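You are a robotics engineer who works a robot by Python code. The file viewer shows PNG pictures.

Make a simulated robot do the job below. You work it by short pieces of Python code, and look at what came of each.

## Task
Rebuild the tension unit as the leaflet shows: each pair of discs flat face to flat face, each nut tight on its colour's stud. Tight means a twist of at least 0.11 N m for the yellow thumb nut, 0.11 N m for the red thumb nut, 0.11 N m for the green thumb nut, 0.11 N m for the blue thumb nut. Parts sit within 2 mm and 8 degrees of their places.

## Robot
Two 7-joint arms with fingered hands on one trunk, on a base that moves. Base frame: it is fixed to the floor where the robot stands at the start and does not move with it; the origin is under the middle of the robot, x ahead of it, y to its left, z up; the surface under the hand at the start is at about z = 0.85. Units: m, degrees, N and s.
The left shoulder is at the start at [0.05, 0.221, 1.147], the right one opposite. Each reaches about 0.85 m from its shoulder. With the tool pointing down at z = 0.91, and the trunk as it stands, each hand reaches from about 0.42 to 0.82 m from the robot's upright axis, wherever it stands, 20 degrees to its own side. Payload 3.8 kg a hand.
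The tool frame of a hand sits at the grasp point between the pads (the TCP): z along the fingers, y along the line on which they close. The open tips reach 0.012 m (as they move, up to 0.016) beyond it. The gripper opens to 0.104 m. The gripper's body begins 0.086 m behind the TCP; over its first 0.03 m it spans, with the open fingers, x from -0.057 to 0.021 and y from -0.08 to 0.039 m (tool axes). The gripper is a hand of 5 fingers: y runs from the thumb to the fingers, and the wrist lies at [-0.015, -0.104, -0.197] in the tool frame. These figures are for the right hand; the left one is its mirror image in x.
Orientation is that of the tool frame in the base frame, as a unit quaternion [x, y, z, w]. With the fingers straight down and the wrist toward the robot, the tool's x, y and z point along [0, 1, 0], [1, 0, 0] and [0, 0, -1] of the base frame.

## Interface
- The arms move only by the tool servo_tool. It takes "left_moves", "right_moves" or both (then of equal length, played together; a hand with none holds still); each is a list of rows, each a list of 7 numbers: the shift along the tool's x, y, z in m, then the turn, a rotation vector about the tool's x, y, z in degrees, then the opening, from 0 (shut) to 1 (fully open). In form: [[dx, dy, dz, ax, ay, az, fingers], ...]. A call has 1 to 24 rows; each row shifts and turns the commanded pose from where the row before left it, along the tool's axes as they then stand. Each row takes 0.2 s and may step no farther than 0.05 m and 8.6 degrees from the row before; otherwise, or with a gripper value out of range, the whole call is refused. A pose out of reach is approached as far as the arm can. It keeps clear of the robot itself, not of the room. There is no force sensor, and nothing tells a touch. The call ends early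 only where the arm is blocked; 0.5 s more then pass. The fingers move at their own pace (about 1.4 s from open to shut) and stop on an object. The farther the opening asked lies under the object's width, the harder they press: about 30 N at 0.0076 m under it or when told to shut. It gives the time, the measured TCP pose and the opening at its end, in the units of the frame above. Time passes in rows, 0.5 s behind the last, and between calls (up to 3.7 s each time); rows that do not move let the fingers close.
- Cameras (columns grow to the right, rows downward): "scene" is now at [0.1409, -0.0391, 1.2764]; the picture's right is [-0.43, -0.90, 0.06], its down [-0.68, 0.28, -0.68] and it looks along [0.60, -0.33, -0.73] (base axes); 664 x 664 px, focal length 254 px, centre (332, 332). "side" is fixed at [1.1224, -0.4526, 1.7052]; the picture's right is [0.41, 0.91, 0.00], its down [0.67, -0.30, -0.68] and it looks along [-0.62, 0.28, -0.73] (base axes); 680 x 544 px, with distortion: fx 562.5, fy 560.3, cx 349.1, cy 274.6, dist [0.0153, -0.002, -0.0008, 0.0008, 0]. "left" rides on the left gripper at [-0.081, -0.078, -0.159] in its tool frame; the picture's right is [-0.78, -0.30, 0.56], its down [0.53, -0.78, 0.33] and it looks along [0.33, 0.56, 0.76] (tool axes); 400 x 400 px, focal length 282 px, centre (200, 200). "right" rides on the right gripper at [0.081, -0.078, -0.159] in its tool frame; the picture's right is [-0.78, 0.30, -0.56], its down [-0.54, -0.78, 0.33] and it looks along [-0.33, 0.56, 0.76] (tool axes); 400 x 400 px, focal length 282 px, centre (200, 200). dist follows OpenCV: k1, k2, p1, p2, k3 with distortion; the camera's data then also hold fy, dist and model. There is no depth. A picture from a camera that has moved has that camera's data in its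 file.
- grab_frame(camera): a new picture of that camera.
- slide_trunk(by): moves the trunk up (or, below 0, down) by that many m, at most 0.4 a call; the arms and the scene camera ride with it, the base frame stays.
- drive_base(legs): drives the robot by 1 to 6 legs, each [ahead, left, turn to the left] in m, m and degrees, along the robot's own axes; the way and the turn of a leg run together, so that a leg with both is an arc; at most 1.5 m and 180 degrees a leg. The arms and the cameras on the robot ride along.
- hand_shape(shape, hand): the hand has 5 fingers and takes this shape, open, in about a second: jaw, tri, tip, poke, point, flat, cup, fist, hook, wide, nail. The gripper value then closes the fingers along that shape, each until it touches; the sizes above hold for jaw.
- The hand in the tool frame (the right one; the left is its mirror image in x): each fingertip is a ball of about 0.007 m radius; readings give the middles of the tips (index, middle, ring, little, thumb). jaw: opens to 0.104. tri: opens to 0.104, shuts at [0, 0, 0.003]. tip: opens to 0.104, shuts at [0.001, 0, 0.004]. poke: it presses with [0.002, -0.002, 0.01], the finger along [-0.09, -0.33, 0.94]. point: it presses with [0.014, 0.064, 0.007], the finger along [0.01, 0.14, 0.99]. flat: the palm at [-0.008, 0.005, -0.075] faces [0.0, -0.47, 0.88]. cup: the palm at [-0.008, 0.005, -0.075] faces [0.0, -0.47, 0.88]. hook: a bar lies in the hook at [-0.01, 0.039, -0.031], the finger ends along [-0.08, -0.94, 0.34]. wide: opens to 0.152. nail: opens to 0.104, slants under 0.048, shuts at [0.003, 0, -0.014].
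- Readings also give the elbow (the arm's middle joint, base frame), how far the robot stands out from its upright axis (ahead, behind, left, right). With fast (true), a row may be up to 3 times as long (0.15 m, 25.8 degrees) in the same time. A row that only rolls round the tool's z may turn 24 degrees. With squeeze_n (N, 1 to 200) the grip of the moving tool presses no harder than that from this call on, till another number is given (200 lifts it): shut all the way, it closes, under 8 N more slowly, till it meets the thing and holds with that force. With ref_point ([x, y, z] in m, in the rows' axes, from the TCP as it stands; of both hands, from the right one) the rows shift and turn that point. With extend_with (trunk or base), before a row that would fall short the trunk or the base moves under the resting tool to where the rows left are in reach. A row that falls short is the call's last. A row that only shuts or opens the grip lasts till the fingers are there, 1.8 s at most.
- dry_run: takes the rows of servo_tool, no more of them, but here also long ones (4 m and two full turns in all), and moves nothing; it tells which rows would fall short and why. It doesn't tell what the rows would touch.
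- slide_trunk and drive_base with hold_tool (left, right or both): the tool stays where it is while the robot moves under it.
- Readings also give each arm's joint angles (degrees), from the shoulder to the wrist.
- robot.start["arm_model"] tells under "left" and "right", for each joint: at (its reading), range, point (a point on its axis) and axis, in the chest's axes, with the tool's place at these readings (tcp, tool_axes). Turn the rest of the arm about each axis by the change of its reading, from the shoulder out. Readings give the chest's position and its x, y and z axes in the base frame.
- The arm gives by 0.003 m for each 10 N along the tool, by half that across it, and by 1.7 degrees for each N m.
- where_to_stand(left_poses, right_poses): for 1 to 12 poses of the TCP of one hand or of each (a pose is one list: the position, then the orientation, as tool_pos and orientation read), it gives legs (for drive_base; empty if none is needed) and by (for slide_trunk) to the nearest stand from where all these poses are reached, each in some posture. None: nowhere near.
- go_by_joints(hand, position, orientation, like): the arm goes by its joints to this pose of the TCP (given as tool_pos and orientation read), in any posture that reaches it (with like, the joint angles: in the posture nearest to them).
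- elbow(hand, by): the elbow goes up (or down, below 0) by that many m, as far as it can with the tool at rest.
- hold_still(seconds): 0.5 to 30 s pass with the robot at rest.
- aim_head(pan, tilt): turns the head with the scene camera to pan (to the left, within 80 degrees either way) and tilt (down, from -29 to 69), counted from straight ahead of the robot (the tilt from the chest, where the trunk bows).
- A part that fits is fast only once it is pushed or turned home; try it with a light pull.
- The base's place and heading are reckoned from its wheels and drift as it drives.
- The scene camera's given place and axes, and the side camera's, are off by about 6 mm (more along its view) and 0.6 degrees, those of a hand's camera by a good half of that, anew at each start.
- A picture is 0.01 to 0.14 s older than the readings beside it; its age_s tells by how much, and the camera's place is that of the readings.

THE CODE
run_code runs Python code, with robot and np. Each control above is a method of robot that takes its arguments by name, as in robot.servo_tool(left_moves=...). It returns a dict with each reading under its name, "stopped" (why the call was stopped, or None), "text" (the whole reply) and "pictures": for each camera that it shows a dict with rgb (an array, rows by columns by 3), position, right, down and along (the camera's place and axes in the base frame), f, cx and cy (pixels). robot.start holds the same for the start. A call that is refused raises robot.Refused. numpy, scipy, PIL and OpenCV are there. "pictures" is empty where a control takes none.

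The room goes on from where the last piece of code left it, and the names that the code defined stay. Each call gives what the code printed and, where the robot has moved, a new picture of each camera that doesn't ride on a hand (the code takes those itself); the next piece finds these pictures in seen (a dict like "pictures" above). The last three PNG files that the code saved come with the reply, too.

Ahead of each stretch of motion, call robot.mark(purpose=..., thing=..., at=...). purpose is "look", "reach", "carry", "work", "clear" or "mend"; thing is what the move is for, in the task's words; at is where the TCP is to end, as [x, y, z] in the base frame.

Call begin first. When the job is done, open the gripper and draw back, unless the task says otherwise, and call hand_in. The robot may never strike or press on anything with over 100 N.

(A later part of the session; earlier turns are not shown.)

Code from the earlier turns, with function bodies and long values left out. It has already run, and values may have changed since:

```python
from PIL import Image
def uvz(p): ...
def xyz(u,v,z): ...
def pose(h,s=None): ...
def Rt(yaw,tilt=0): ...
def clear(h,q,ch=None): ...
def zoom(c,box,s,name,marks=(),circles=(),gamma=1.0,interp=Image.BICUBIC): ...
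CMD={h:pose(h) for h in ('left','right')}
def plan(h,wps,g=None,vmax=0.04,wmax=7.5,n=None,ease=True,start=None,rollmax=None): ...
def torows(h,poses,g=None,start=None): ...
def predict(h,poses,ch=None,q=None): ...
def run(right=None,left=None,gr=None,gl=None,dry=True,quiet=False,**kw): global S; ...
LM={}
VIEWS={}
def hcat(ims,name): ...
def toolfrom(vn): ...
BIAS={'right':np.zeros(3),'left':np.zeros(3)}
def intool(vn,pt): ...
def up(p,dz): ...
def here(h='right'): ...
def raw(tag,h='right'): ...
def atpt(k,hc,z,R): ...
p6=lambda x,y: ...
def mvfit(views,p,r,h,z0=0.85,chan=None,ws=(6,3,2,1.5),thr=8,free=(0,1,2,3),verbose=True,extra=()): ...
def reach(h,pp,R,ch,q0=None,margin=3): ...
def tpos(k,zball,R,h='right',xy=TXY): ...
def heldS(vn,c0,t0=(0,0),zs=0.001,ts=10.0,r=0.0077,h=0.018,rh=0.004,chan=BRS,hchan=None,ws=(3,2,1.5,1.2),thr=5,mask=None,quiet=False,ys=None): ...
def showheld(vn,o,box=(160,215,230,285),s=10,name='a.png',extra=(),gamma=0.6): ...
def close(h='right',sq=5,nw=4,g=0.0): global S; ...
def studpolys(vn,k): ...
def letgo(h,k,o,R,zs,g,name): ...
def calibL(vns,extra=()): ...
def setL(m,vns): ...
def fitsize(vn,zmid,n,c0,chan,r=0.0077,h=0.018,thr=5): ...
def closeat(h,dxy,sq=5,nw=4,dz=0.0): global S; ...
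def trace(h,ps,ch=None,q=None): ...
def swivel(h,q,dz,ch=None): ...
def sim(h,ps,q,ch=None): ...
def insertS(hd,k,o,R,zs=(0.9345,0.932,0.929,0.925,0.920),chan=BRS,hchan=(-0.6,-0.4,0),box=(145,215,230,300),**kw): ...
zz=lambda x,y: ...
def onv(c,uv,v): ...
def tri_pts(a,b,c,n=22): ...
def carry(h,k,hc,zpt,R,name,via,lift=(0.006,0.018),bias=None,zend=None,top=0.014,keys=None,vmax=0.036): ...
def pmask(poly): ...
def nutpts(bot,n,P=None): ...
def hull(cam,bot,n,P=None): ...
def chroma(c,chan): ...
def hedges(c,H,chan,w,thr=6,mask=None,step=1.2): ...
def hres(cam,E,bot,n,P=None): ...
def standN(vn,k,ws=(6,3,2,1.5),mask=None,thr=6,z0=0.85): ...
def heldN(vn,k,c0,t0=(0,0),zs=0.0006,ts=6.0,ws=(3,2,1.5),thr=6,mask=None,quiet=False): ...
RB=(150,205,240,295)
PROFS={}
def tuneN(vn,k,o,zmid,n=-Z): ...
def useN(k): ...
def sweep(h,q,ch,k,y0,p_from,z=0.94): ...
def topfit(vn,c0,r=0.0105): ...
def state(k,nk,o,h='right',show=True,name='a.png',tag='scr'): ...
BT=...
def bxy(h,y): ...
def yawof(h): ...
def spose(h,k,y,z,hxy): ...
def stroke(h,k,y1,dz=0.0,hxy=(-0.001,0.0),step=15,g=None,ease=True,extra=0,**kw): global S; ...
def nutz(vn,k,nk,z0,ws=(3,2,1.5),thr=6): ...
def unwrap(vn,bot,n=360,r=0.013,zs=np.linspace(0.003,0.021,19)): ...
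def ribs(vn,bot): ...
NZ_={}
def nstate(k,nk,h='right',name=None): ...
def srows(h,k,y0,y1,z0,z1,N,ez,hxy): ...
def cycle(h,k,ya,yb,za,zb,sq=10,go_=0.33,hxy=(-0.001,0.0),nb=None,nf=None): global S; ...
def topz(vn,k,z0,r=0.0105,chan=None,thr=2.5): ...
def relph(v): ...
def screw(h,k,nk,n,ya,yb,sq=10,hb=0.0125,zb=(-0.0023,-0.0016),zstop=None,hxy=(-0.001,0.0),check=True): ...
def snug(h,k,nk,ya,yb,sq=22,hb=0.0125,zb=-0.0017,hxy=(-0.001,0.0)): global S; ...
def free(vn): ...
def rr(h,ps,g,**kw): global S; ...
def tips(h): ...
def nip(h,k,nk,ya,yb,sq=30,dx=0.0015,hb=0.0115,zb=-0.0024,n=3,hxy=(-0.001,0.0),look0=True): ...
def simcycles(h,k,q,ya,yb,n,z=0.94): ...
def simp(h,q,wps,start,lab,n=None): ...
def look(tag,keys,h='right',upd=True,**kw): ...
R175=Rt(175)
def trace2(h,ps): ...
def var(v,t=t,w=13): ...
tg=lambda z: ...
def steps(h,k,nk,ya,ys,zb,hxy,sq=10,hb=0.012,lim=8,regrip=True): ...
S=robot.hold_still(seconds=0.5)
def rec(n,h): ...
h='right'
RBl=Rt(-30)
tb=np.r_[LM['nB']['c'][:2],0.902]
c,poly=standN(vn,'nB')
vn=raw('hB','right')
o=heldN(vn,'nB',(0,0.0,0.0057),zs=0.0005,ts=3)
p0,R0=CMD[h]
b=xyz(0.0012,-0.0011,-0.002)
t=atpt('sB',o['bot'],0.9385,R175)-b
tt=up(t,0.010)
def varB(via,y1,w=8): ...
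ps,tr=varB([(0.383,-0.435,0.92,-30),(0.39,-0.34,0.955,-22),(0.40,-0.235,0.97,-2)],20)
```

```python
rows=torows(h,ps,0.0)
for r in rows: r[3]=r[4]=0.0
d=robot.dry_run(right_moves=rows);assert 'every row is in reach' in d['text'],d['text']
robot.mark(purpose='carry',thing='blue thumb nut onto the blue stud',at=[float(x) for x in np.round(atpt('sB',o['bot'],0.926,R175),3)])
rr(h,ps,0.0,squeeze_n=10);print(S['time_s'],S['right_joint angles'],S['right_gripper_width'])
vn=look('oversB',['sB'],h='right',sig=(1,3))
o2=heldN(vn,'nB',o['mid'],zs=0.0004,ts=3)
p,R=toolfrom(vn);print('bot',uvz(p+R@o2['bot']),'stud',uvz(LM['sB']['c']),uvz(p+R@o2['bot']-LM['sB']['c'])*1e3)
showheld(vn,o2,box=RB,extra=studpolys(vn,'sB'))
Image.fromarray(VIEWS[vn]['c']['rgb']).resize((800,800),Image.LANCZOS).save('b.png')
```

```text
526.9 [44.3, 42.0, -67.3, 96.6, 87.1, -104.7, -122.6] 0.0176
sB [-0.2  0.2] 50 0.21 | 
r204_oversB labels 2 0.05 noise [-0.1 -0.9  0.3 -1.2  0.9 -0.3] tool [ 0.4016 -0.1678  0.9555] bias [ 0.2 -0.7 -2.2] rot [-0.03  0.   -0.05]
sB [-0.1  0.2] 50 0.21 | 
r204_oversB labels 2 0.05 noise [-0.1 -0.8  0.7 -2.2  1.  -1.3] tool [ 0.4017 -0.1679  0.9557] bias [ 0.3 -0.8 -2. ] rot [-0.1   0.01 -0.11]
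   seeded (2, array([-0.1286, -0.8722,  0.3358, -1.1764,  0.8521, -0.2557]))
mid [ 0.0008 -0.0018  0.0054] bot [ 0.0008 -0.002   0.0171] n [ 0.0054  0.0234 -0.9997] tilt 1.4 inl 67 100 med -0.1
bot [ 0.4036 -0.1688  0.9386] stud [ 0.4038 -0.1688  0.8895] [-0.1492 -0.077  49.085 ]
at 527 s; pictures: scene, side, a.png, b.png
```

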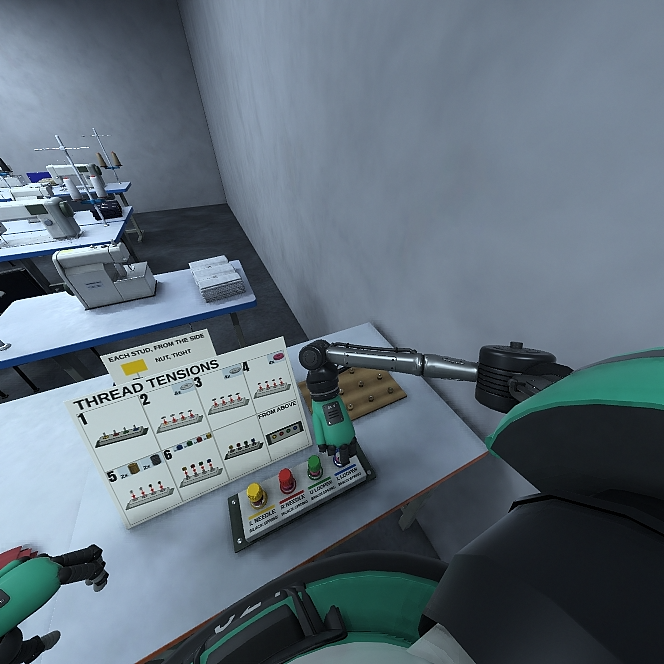

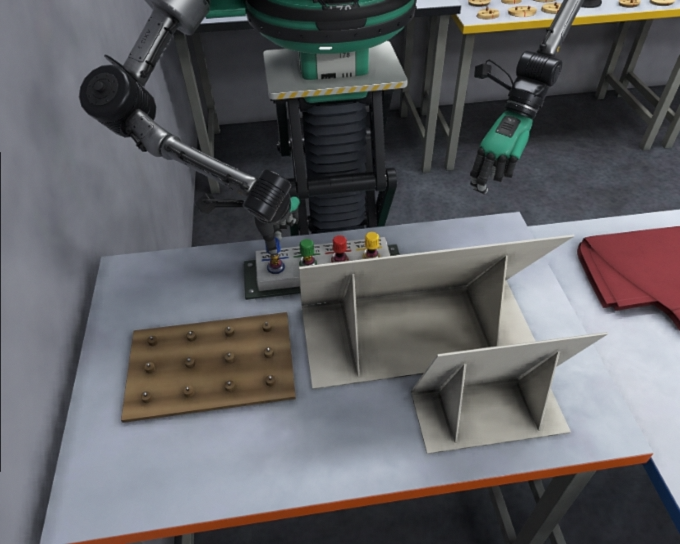

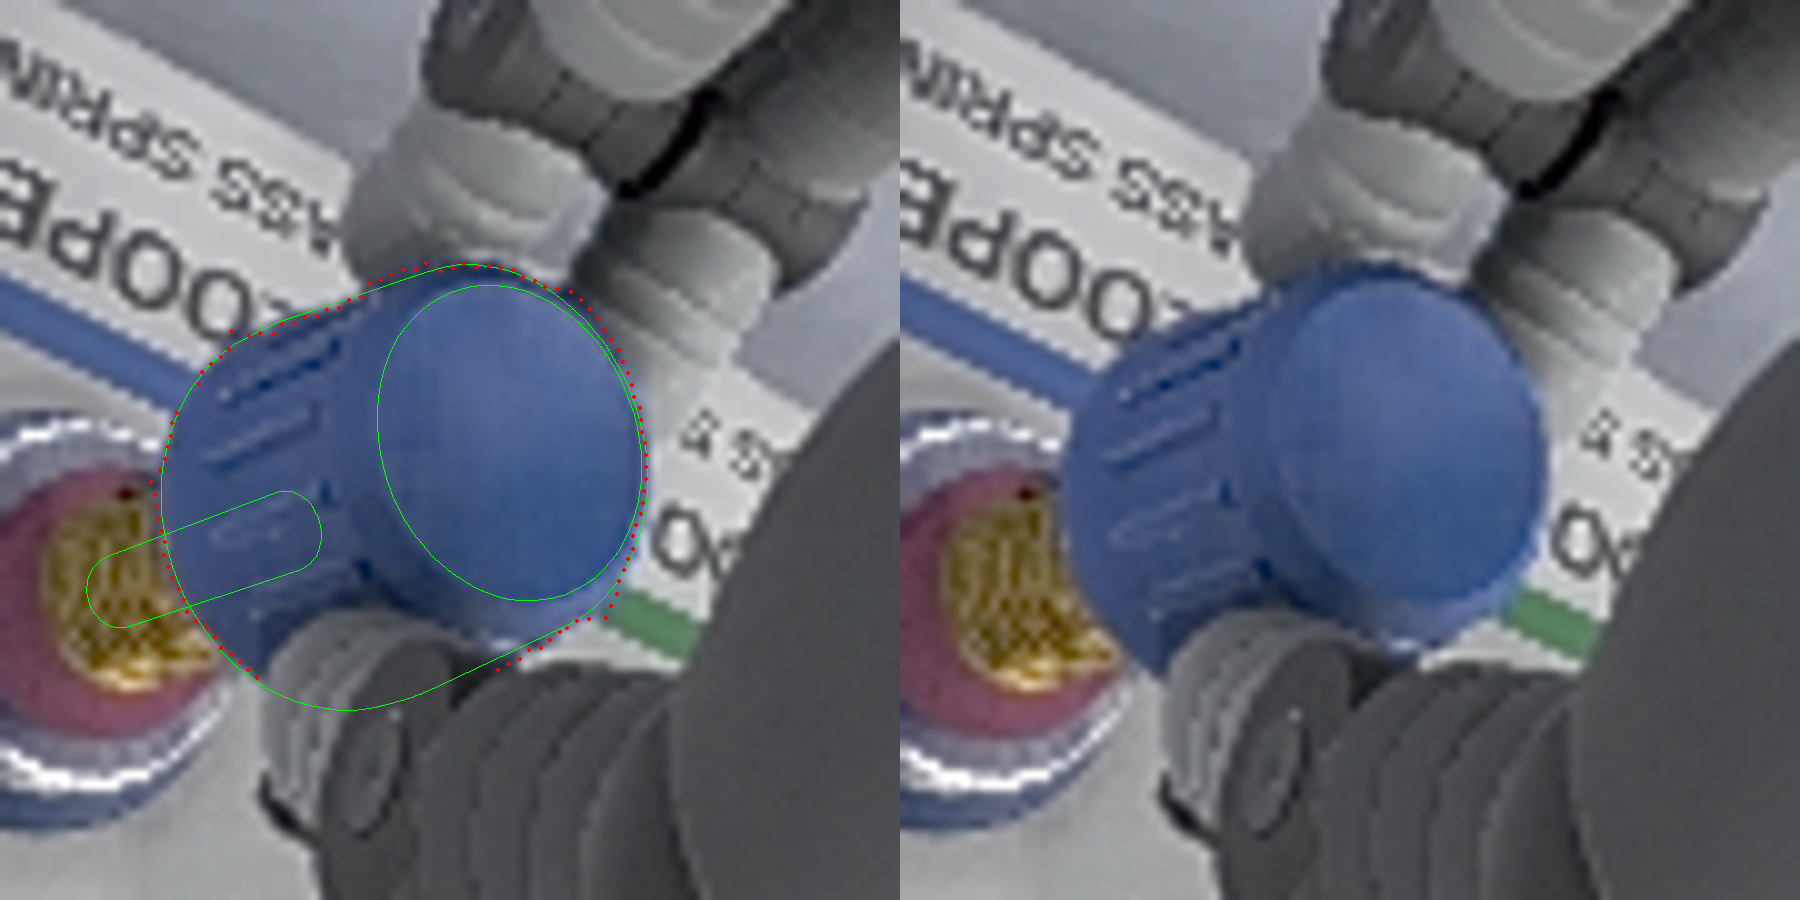

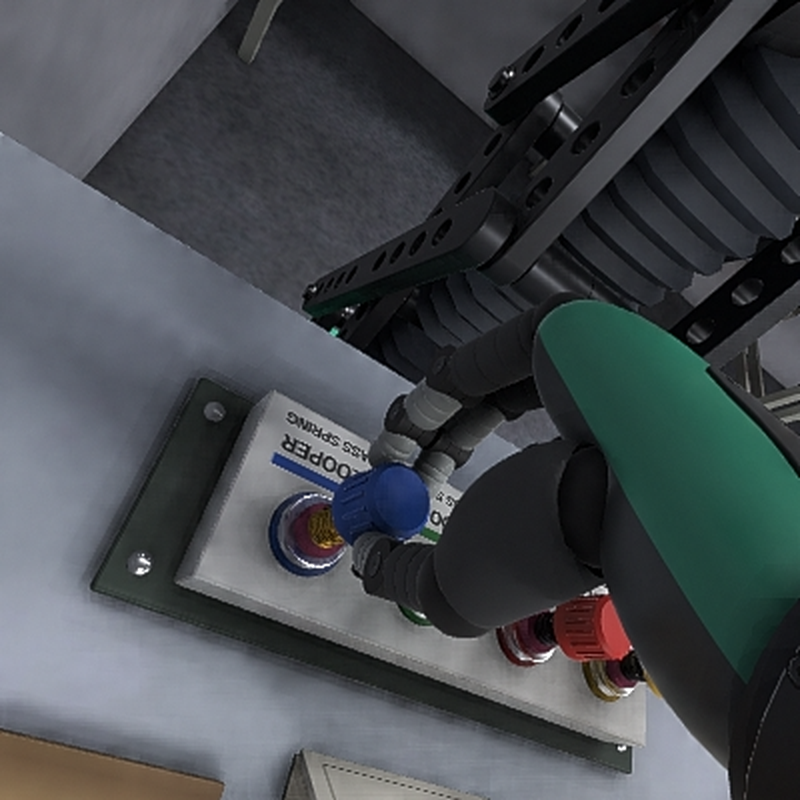

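```python
_look=look
def look(tag,keys,h='right',upd=True,**kw):
    if 'sB' in tag: keys=['sB']
    return _look(tag,keys,h=h,upd=upd,**kw)
tg=lambda z:(atpt('sB',o2['bot'],z,R175)-BIAS['right'],R175)
print(uvz(tg(0.9386)[0]-CMD['right'][0])*1e3)
run(right=[tg(0.9355),tg(0.932),tg(0.9285),tg(0.9256),tg(0.9256)])
vn,o3=state('sB','nB',o2,h='right')
```

```text
[ 0.1513  0.0448 -0.0224]
right t 528.3 uvz [ 0.4013 -0.1664  0.9438] err mm [-0.2  0.7 -0.8] deg [-0.09 -0.07 -0.06] w 0.0179 q [43.8, 41.2, -67.8, 94.9, 86.1, -103.7, -123.7]
   seeded (2, array([ 0.6092, -1.472 ,  0.1177, -0.1801,  0.1318, -0.4522]))
r205_scrsB t 528.3 yaw 174.8 labels 2 tool [ 0.4023 -0.1675  0.9439] bias [ 0.8 -0.4 -0.7] read [-0.2  0.7 -0.8] rot [-0.29  0.   -0.22] w 0.0179
   nut mid in tool [ 0.5 -1.5  5.3] n [-0.01  0.02] stud in tool [ 1.1 -1.5] tips [[8.4, 14.6, 3.9], [-9.2, 12.8, 3.6], [-1.8, -20.1, 3.1]]
at 528 s; pictures: scene, side, a.png
```

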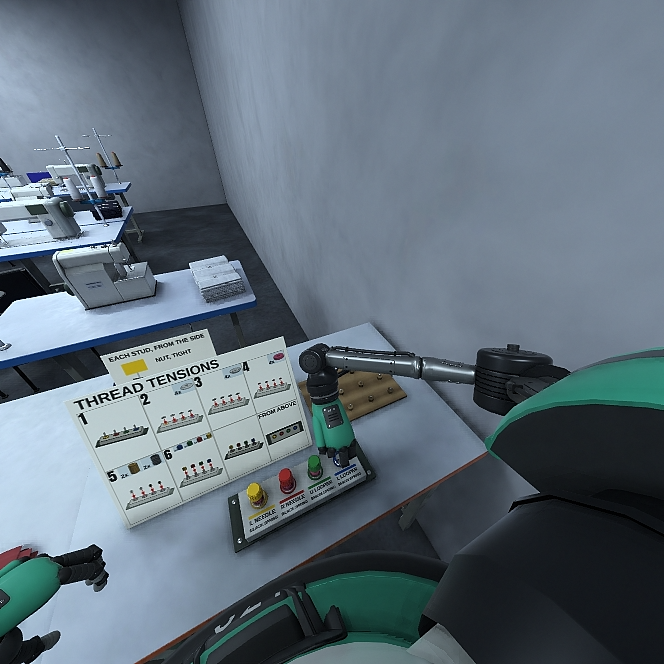

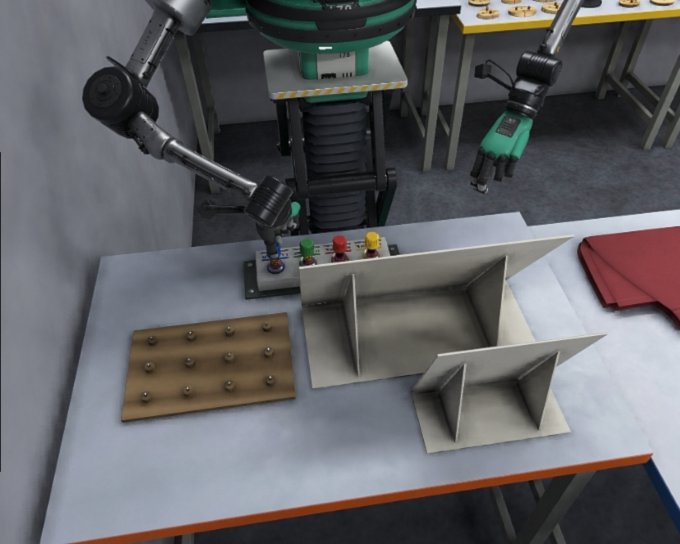

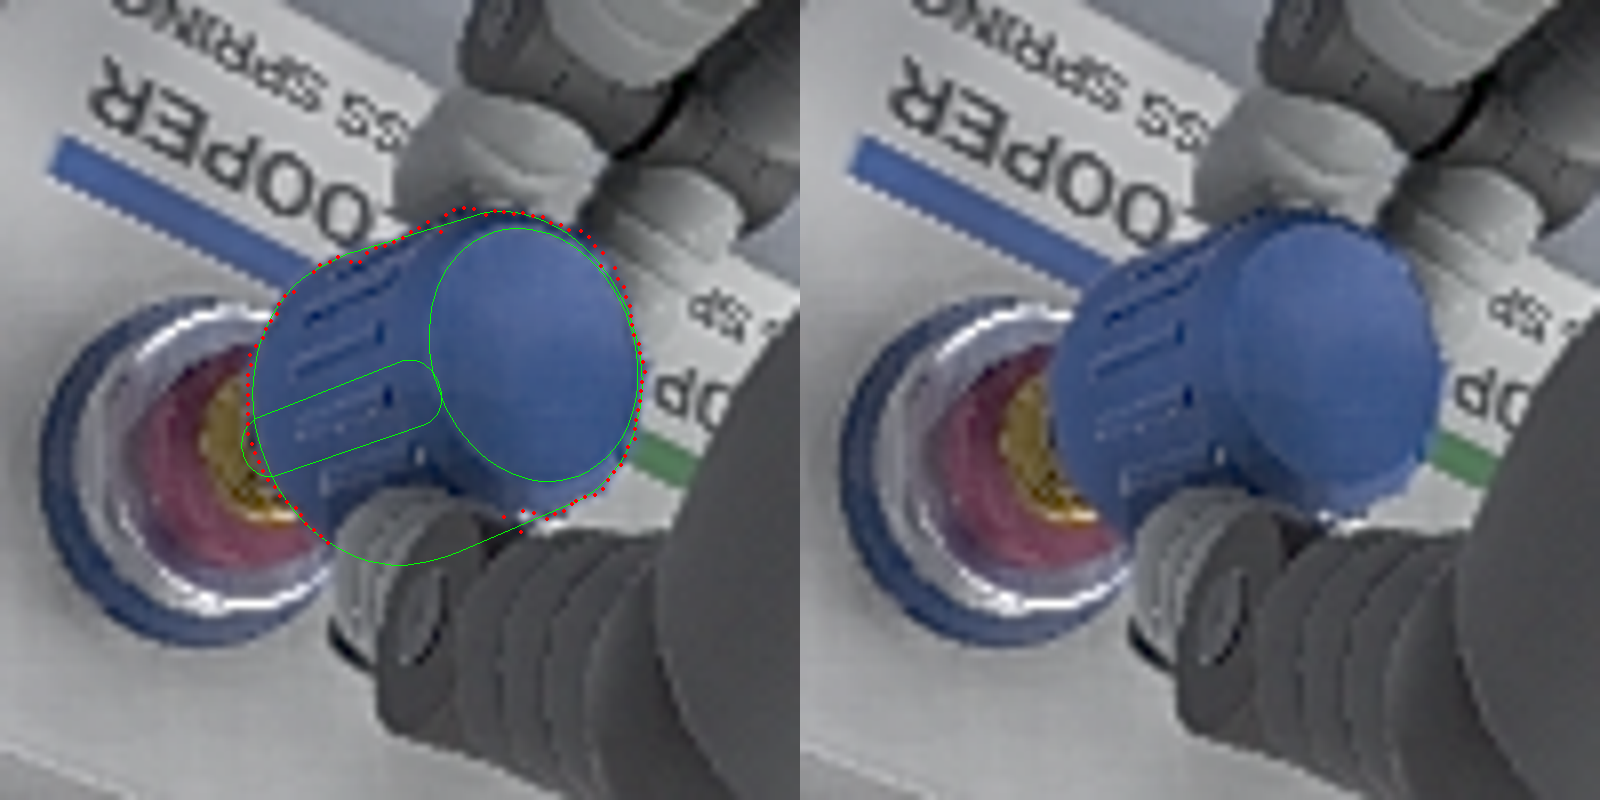

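```python
robot.mark(purpose='work',thing='screw the blue thumb nut down',at=[float(x) for x in np.round(np.r_[LM['sB']['c'][:2],0.939],3)])
BT['right']=[(-40,1.4,0.0),(20,0.4,0.1),(75,-0.3,0.0),(110,-0.3,-0.6),(175,0.6,-0.8),(200,1.0,-1.0)]
HB=(0.0006,-0.0013)
print(uvz(spose('right','sB',175,0.94,HB)[0]-CMD['right'][0])*1e3)
pp=srows('right','sB',175,-40,0.9445,0.943,17,0.35,HB);pr=predict('right',pp);print(pr);assert pr[2][0]>0.03
stroke('right','sB',-40,dz=-0.0017,hxy=HB,extra=1)
vn,o3=state('sB','nB',o2,h='right');print(S['right_joint angles'])
NZ_['sB']=0.9268
v,im=nstate('sB','nB','right');print(topz(v,'sB',NZ_['sB']+0.0232))
```

```text
[ 0.3832 -0.2004 -4.6406]
(array([ -7.,  32., -39., 128., -18., -98.,  83.]), np.float64(0.0001), (np.float64(0.043), 'upper'))
r206_scrsB t 532.1 yaw -38.8 labels 7 tool [ 0.4038 -0.1707  0.9433] bias [ 0.8 -0.6  0.4] read [-0.6 -0.5  0.3] rot [-0.03 -0.07  1.23] w 0.0191
   nut mid in tool [ 1.6 -0.7  5.3] n [-0.01  0.03] stud in tool [ 1.5 -1.2] tips [[8.4, 14.6, 3.9], [-9.2, 12.8, 3.6], [0.3, -18.9, 2.7]]
[-9.3, 30.6, -37.5, 128.7, -19.7, -97.4, 81.8]
r207_scrsB t 532.1 yaw -38.8 lab 7 toolz 0.9433 bias [ 0.8 -0.6  0.4] rot [-0.03 -0.07  1.23] w 0.0191 | nut z 0.9268 side -0.5 rib 15.6 rel 9.4 amp 4.2 stud in tool [ 1.5 -1.2]
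(array([949.85,  -0.4 ]), 59, np.float64(0.22))
at 532 s; pictures: scene, side, a.png
```

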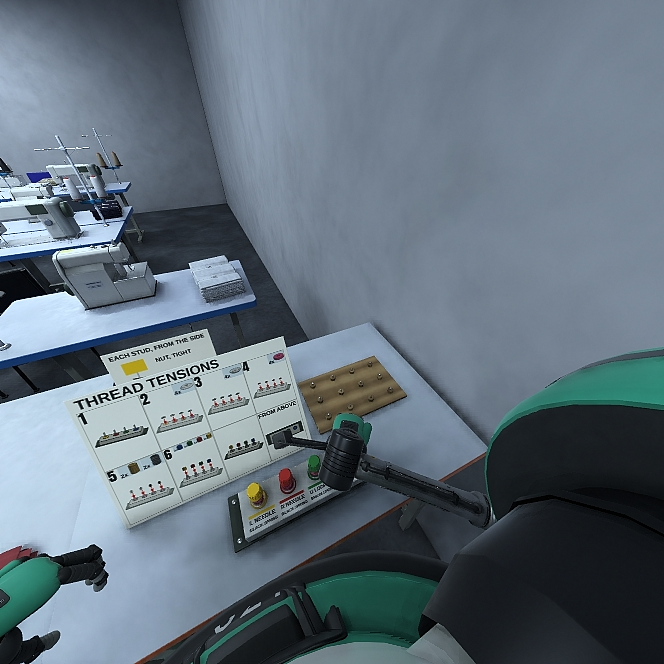

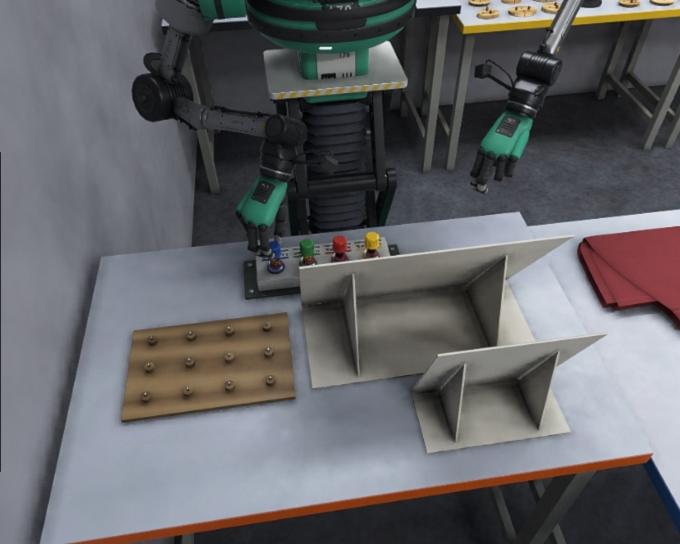

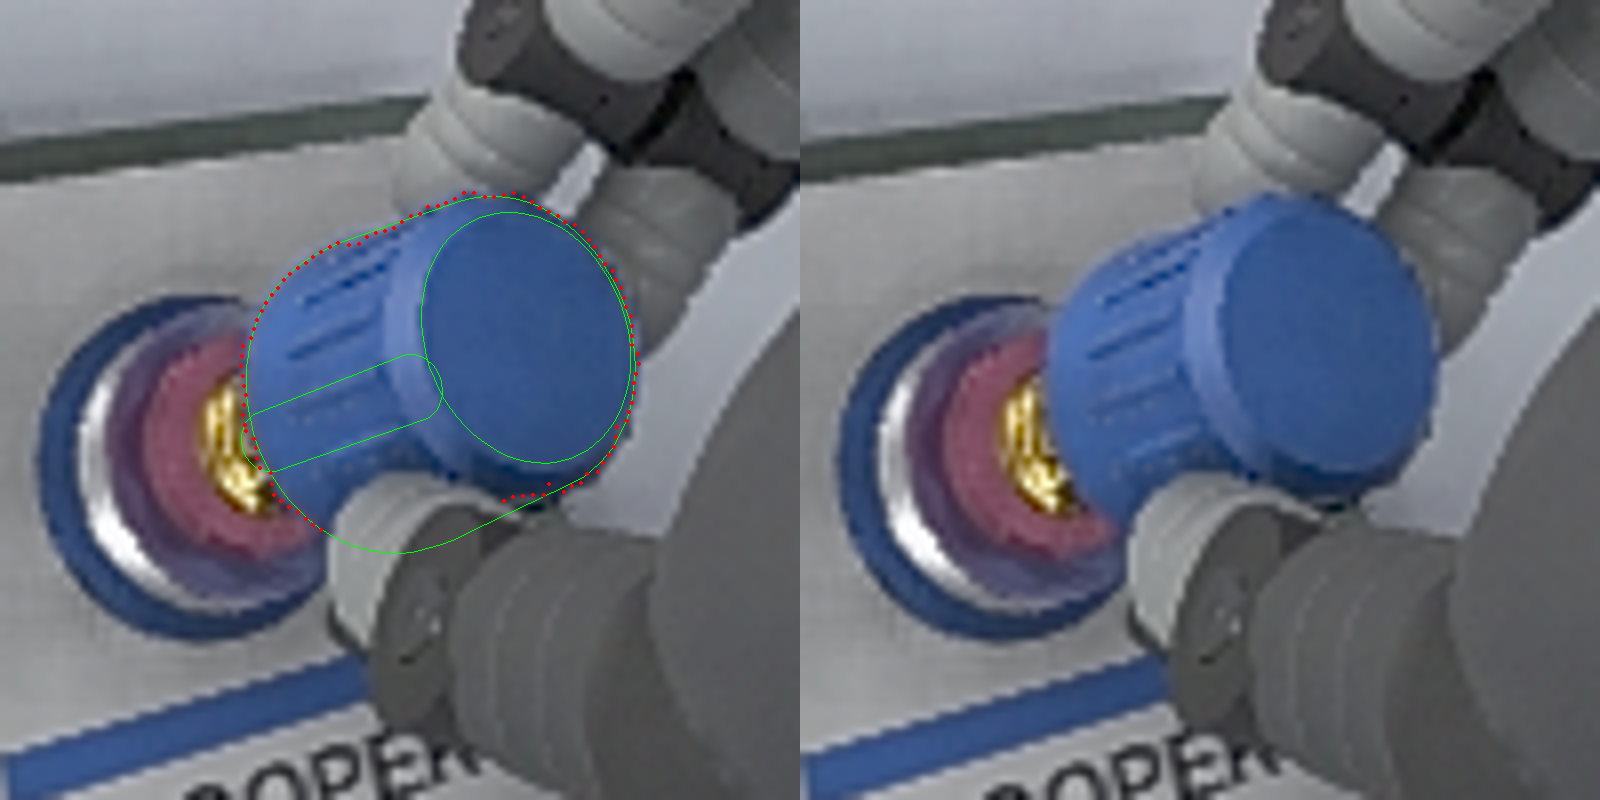

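```python
HB=(-0.0003,0.0)
screw('right','sB','nB',2,175,-40,hxy=HB,check=False)
print(predict('right',srows('right','sB',-40,175,0.943,0.943,17,0.35,HB)))
```

```text
r208_scrsB t 539.6 yaw -39.7 lab 7 toolz 0.9424 bias [ 1.5  0.9 -1.1] rot [-0.15 -0.06  0.31] w 0.0189 | nut z 0.9261 side -0.4 rib 4.5 rel 21.7 amp 3.8 stud in tool [-1.   0.5]
    dz -0.79 (-0.86) slip 2.3 [[9.5, 14.7, 3.7], [-9.1, 16.6, 3.9], [0.5, -18.4, 2.9]] [-10.3, 28.3, -36.8, 128.1, -21.9, -97.2, 80.5]
r209_scrsB t 547.1 yaw -39.7 lab 7 toolz 0.9420 bias [ 1.1  0.8 -0.8] rot [-0.02 -0.25  0.29] w 0.0211 | nut z 0.9255 side -0.3 rib 14.8 rel 9.5 amp 3.1 stud in tool [-0.8  0.7]
    dz -0.63 (-0.63) slip 0.3 [[9.1, 16.3, 4.5], [-9.1, 16.6, 3.9], [0.9, -17.7, 2.7]] [-11.9, 27.0, -35.3, 128.3, -23.1, -96.1, 79.1]
(array([  44.,   41.,  -68.,   94.,   86., -104., -124.]), np.float64(0.0001), (np.float64(0.042), 'upper'))
at 547 s; pictures: scene, side, a.png
```

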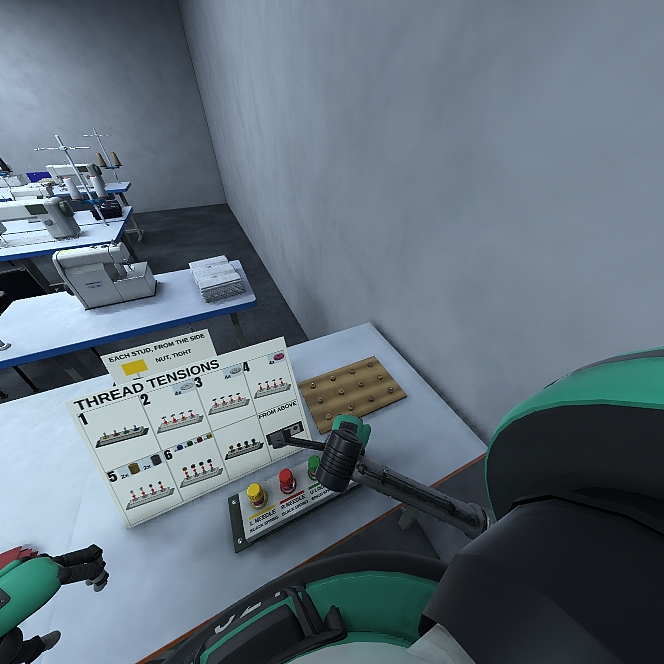

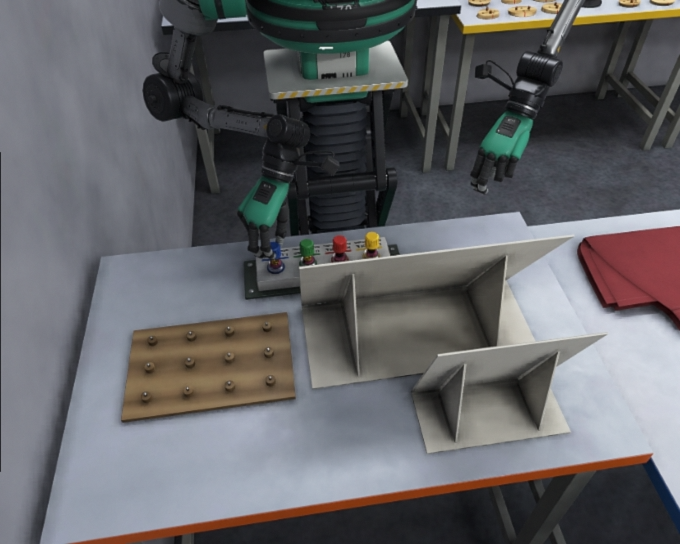

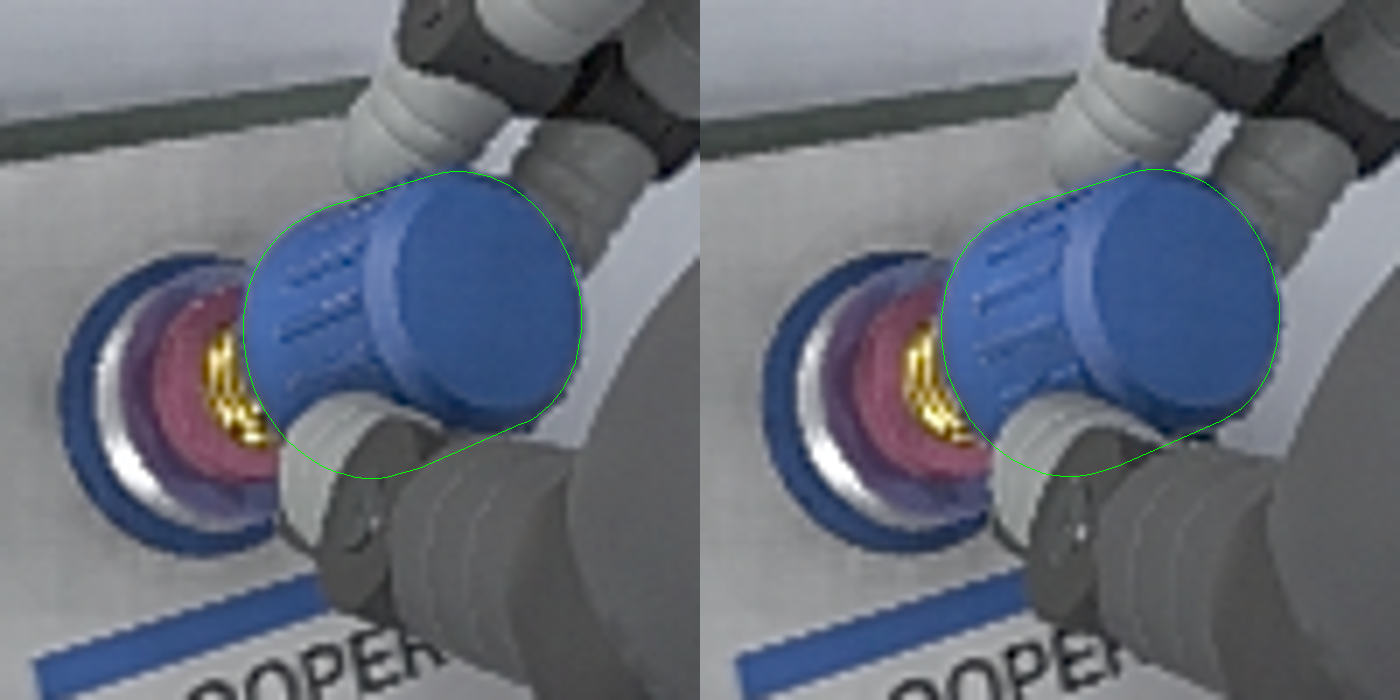

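```python
screw('right','sB','nB',3,175,-40,hxy=HB,check=False,zstop=0.9240)
print(topz([n for n in VIEWS if 'scrsB' in n][-1],'sB',NZ_['sB']+0.0232))
```

```text
r210_scrsB t 554.6 yaw -39.4 lab 7 toolz 0.9414 bias [ 1.3  0.3 -0.8] rot [-0.   -0.32  0.55] w 0.02 | nut z 0.9249 side -0.5 rib 6.6 rel 1.0 amp 3.8 stud in tool [-0.5  0.3]
    dz -0.65 (-0.72) slip 4.0 [[9.1, 16.3, 4.5], [-8.9, 15.1, 3.8], [-0.2, -18.4, 2.0]] [-13.3, 25.4, -33.9, 128.1, -24.4, -95.1, 77.5]
r211_scrsB t 561.9 yaw -39.6 lab 7 toolz 0.9408 bias [ 2.   0.1 -0.8] rot [ 0.03 -0.24  0.36] w 0.0199 | nut z 0.9244 side -0.5 rib 6.7 rel 1.4 amp 5.4 stud in tool [-0.8 -0.4]
    dz -0.35 (-0.18) slip 12.9 [[9.4, 14.9, 4.2], [-8.9, 15.1, 3.8], [0.2, -19.1, 1.4]] [-14.3, 23.5, -32.6, 127.9, -25.5, -94.6, 76.0]
r212_scrsB t 569.5 yaw -40.0 lab 7 toolz 0.9401 bias [ 0.8  0.4 -1. ] rot [-0.07 -0.34 -0.01] w 0.0178 | nut z 0.9239 side -0.3 rib 22.2 rel 17.2 amp 4.0 stud in tool [-0.3  0.7]
    dz -0.52 (-0.59) slip 5.9 [[10.3, 16.3, 3.1], [-8.5, 15.4, 3.9], [0.5, -16.7, 2.8]] [-15.6, 22.0, -31.7, 127.9, -27.1, -93.4, 74.4]
(array([946.87,  -0.05]), 58, np.float64(0.24))
at 569 s; pictures: scene, side, a.png
```

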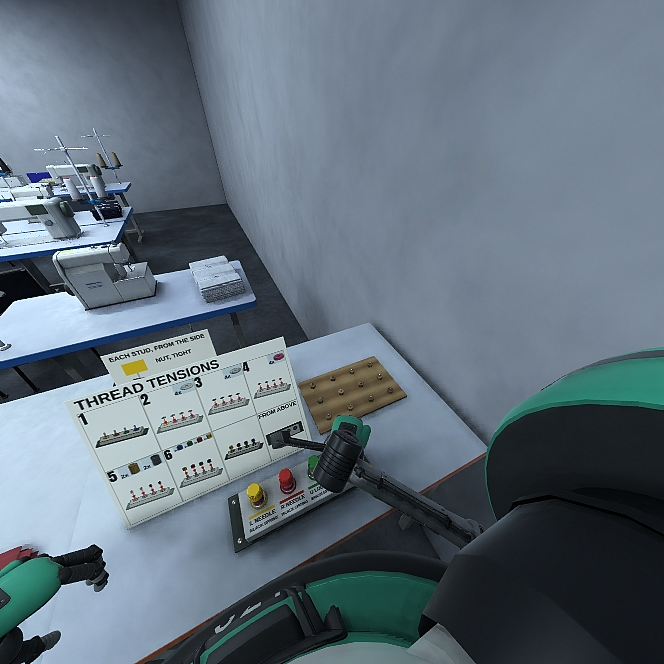

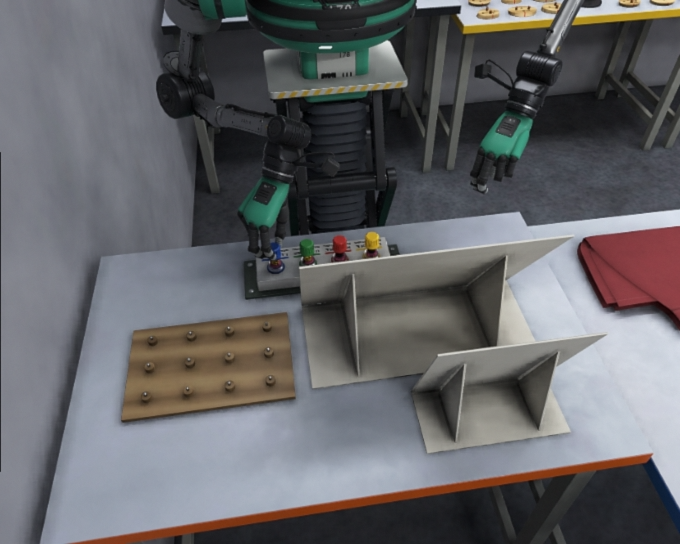

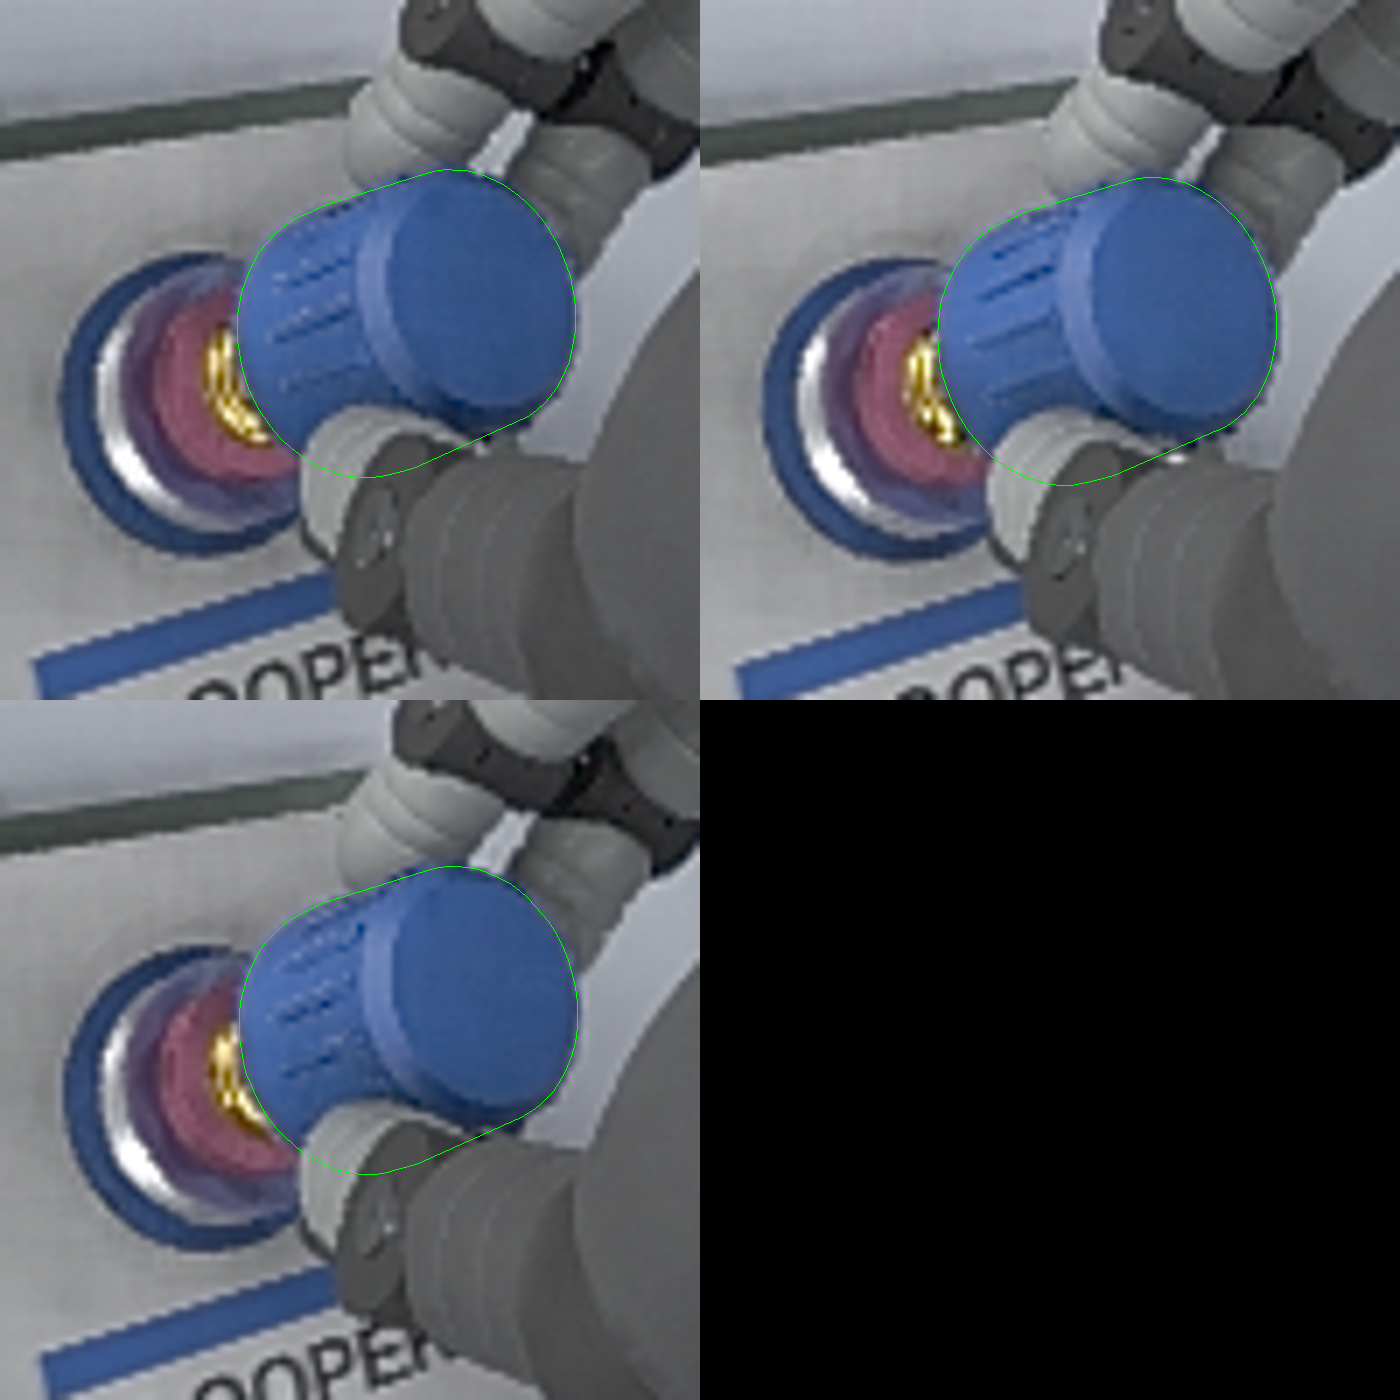

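```python
steps('right','sB','nB',175,(52,7,-40),-0.002,HB)
```

```text
seeded (2, array([-0.7313, -1.2877, -0.8782, -0.162 ,  0.0954, -0.3014]))
r213_scrsB t 574.3 yaw 174.7 lab 2 toolz 0.9391 bias [-0.8  0.9 -2.3] rot [-0.31 -0.03 -0.25] w 0.0183 | nut z 0.9243 side 0.2 rib 20.2 rel 2.9 amp 2.1 stud in tool [ 1.3 -1.6]
    [947.12   0.14] [[8.5, 15.7, 3.9], [-8.5, 12.8, 4.5], [-0.2, -20.1, 2.6]] [43.0, 40.7, -67.5, 94.1, 85.3, -103.6, -124.1]
r214_scrsB t 576.8 yaw 52.0 lab 15 toolz 0.9392 bias [ 2.  -0.1 -2.1] rot [ 0.08 -0.15  0.01] w 0.0153 | nut z 0.9240 side -0.0 rib 12.3 rel 5.3 amp 4.0 stud in tool [ 1.3 -1.1]
   slip 2.4 sx 1.6 [946.82   0.06] [[8.5, 14.8, 4.6], [-7.9, 13.0, 3.8], [0.1, -18.6, 2.7]] (array([-1.7,  1.2,  2.3]), array([ 0.16, -0.05,  0.03]))
r215_scrsB t 577.9 yaw 8.6 lab 7 toolz 0.9395 bias [ 1.8 -1.3 -1.7] rot [-0.19 -0.25  1.63] w 0.0151 | nut z 0.9237 side -0.0 rib 14.9 rel 6.2 amp 3.9 stud in tool [ 1.3 -0.9]
   slip 1.0 sx 1.6 [946.38   0.01] [[8.5, 14.8, 4.6], [-7.9, 13.0, 3.8], [-0.7, -19.0, 3.2]] (array([-1.4,  1.8,  1.8]), array([-0.33, -0.06,  1.67]))
r216_scrsB t 579.0 yaw -38.4 lab 7 toolz 0.9394 bias [ 0.7 -1.7 -1.7] rot [ 0.07 -0.16  1.61] w 0.0158 | nut z 0.9236 side -0.3 rib 14.4 rel 7.8 amp 4.4 stud in tool [ 1.4 -0.5]
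   slip 1.6 sx 1.7 [946.26  -0.07] [[8.5, 14.8, 4.6], [-8.9, 13.8, 3.6], [-0.2, -18.1, 3.5]] (array([-0.8,  1.6,  1.7]), array([ 0.1 , -0.23,  1.68]))
at 579 s; pictures: scene, side, a.png
```

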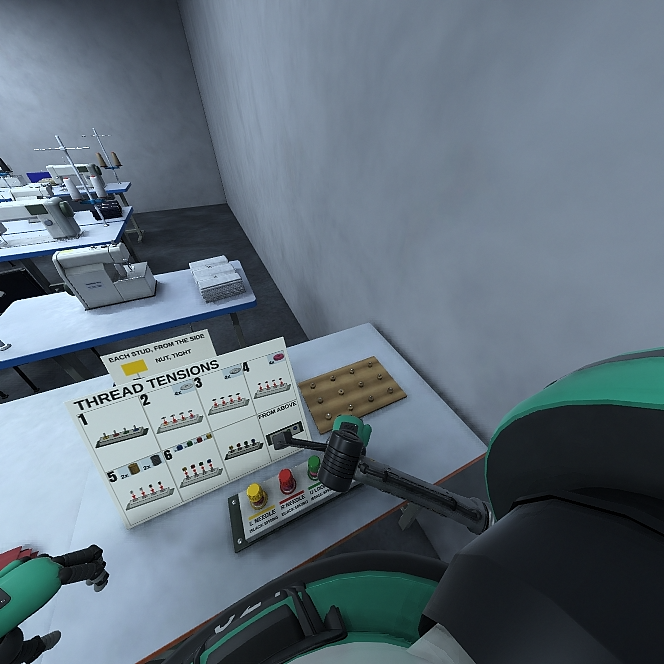

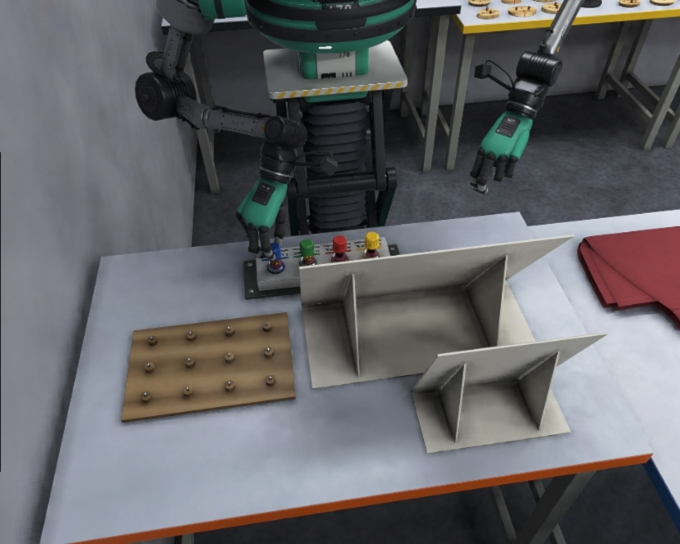

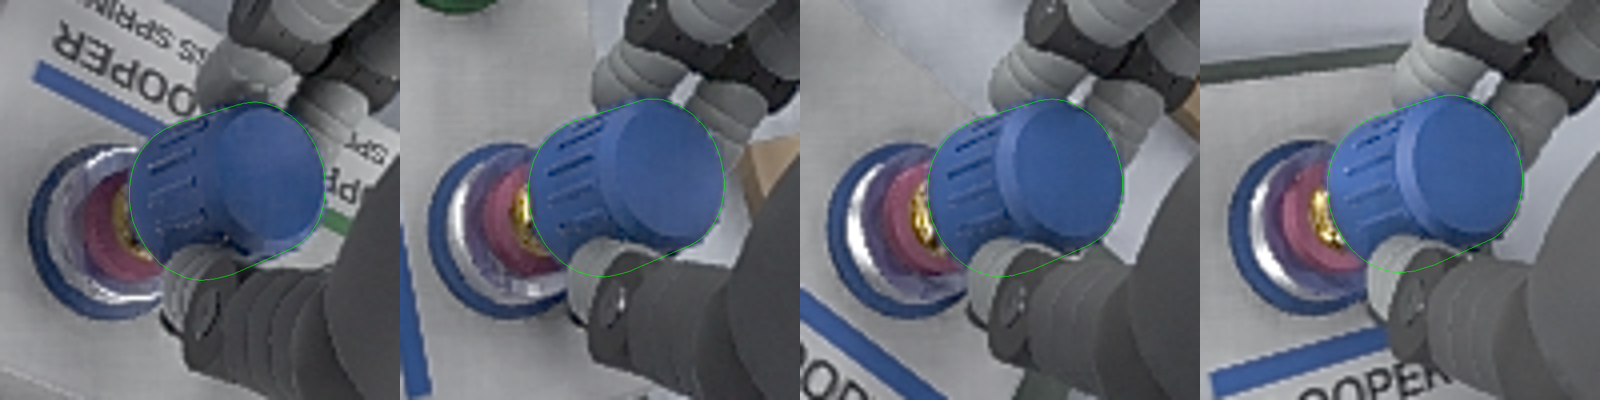

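```python
robot.mark(purpose='work',thing='tighten the blue thumb nut',at=[float(x) for x in np.round(np.r_[LM['sB']['c'][:2],0.938],3)])
NZ_['sB']=0.9235;k='sB';h='right';hx=(-0.0005,0.0)
zt=NZ_[k]+0.0115+0.0035+0.0021
ps=[CMD[h]]+srows(h,k,-40,85,CMD[h][0][2],zt,6,0.17,hx);print(predict(h,ps))
rr(h,ps+[ps[-1]],[0.33]*7+[0.0],squeeze_n=25)
v,im=nstate(k,'nB',h);ims=[im];print('   ',tips(h))
def firm(y1,lean0,lean1,n=4):
    y0=yawof(h);t=np.arange(1,n+1)/n
    ps=[spose(h,k,y0+(y1-y0)*a,zt,(hx[0]+lean0+(lean1-lean0)*a,hx[1])) for a in t]
    rr(h,ps+[ps[-1]]*2,0.0)
    v,im=nstate(k,'nB',h);print('   ',tips(h),free(v)[:2]);ims.append(im);return v
v=firm(52,0,0.001)
hcat(ims,'a.png')
```

```text
(array([ 22.,  66., -54., 115.,  87., -48., -55.]), np.float64(0.0), (np.float64(0.044), 'upper'))
r217_scrsB t 583.1 yaw 84.8 lab 15 toolz 0.9388 bias [-1.6  0.2 -1.8] rot [ 0.04  0.05 -0.18] w 0.0179 | nut z 0.9235 side 0.0 rib 14.4 rel 19.6 amp 2.7 stud in tool [-1.9 -0.2]
    [[8.9, 13.3, 4.3], [-8.8, 14.9, 3.2], [1.7, -18.6, 1.5]]
r218_scrsB t 584.5 yaw 52.0 lab 15 toolz 0.9388 bias [-2.6  2.8 -1.8] rot [ 0.08 -0.05 -0.03] w 0.0151 | nut z 0.9237 side -0.1 rib 17.3 rel 10.3 amp 3.1 stud in tool [-3.3 -0.6]
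    [[9.4, 11.7, 3.8], [-9.2, 15.6, 3.8], [-3.2, -18.4, 1.7]] (array([3.7, 0.6, 1.9]), array([ 0.11,  0.01, -0.02]))
at 585 s; pictures: scene, side, a.png
```

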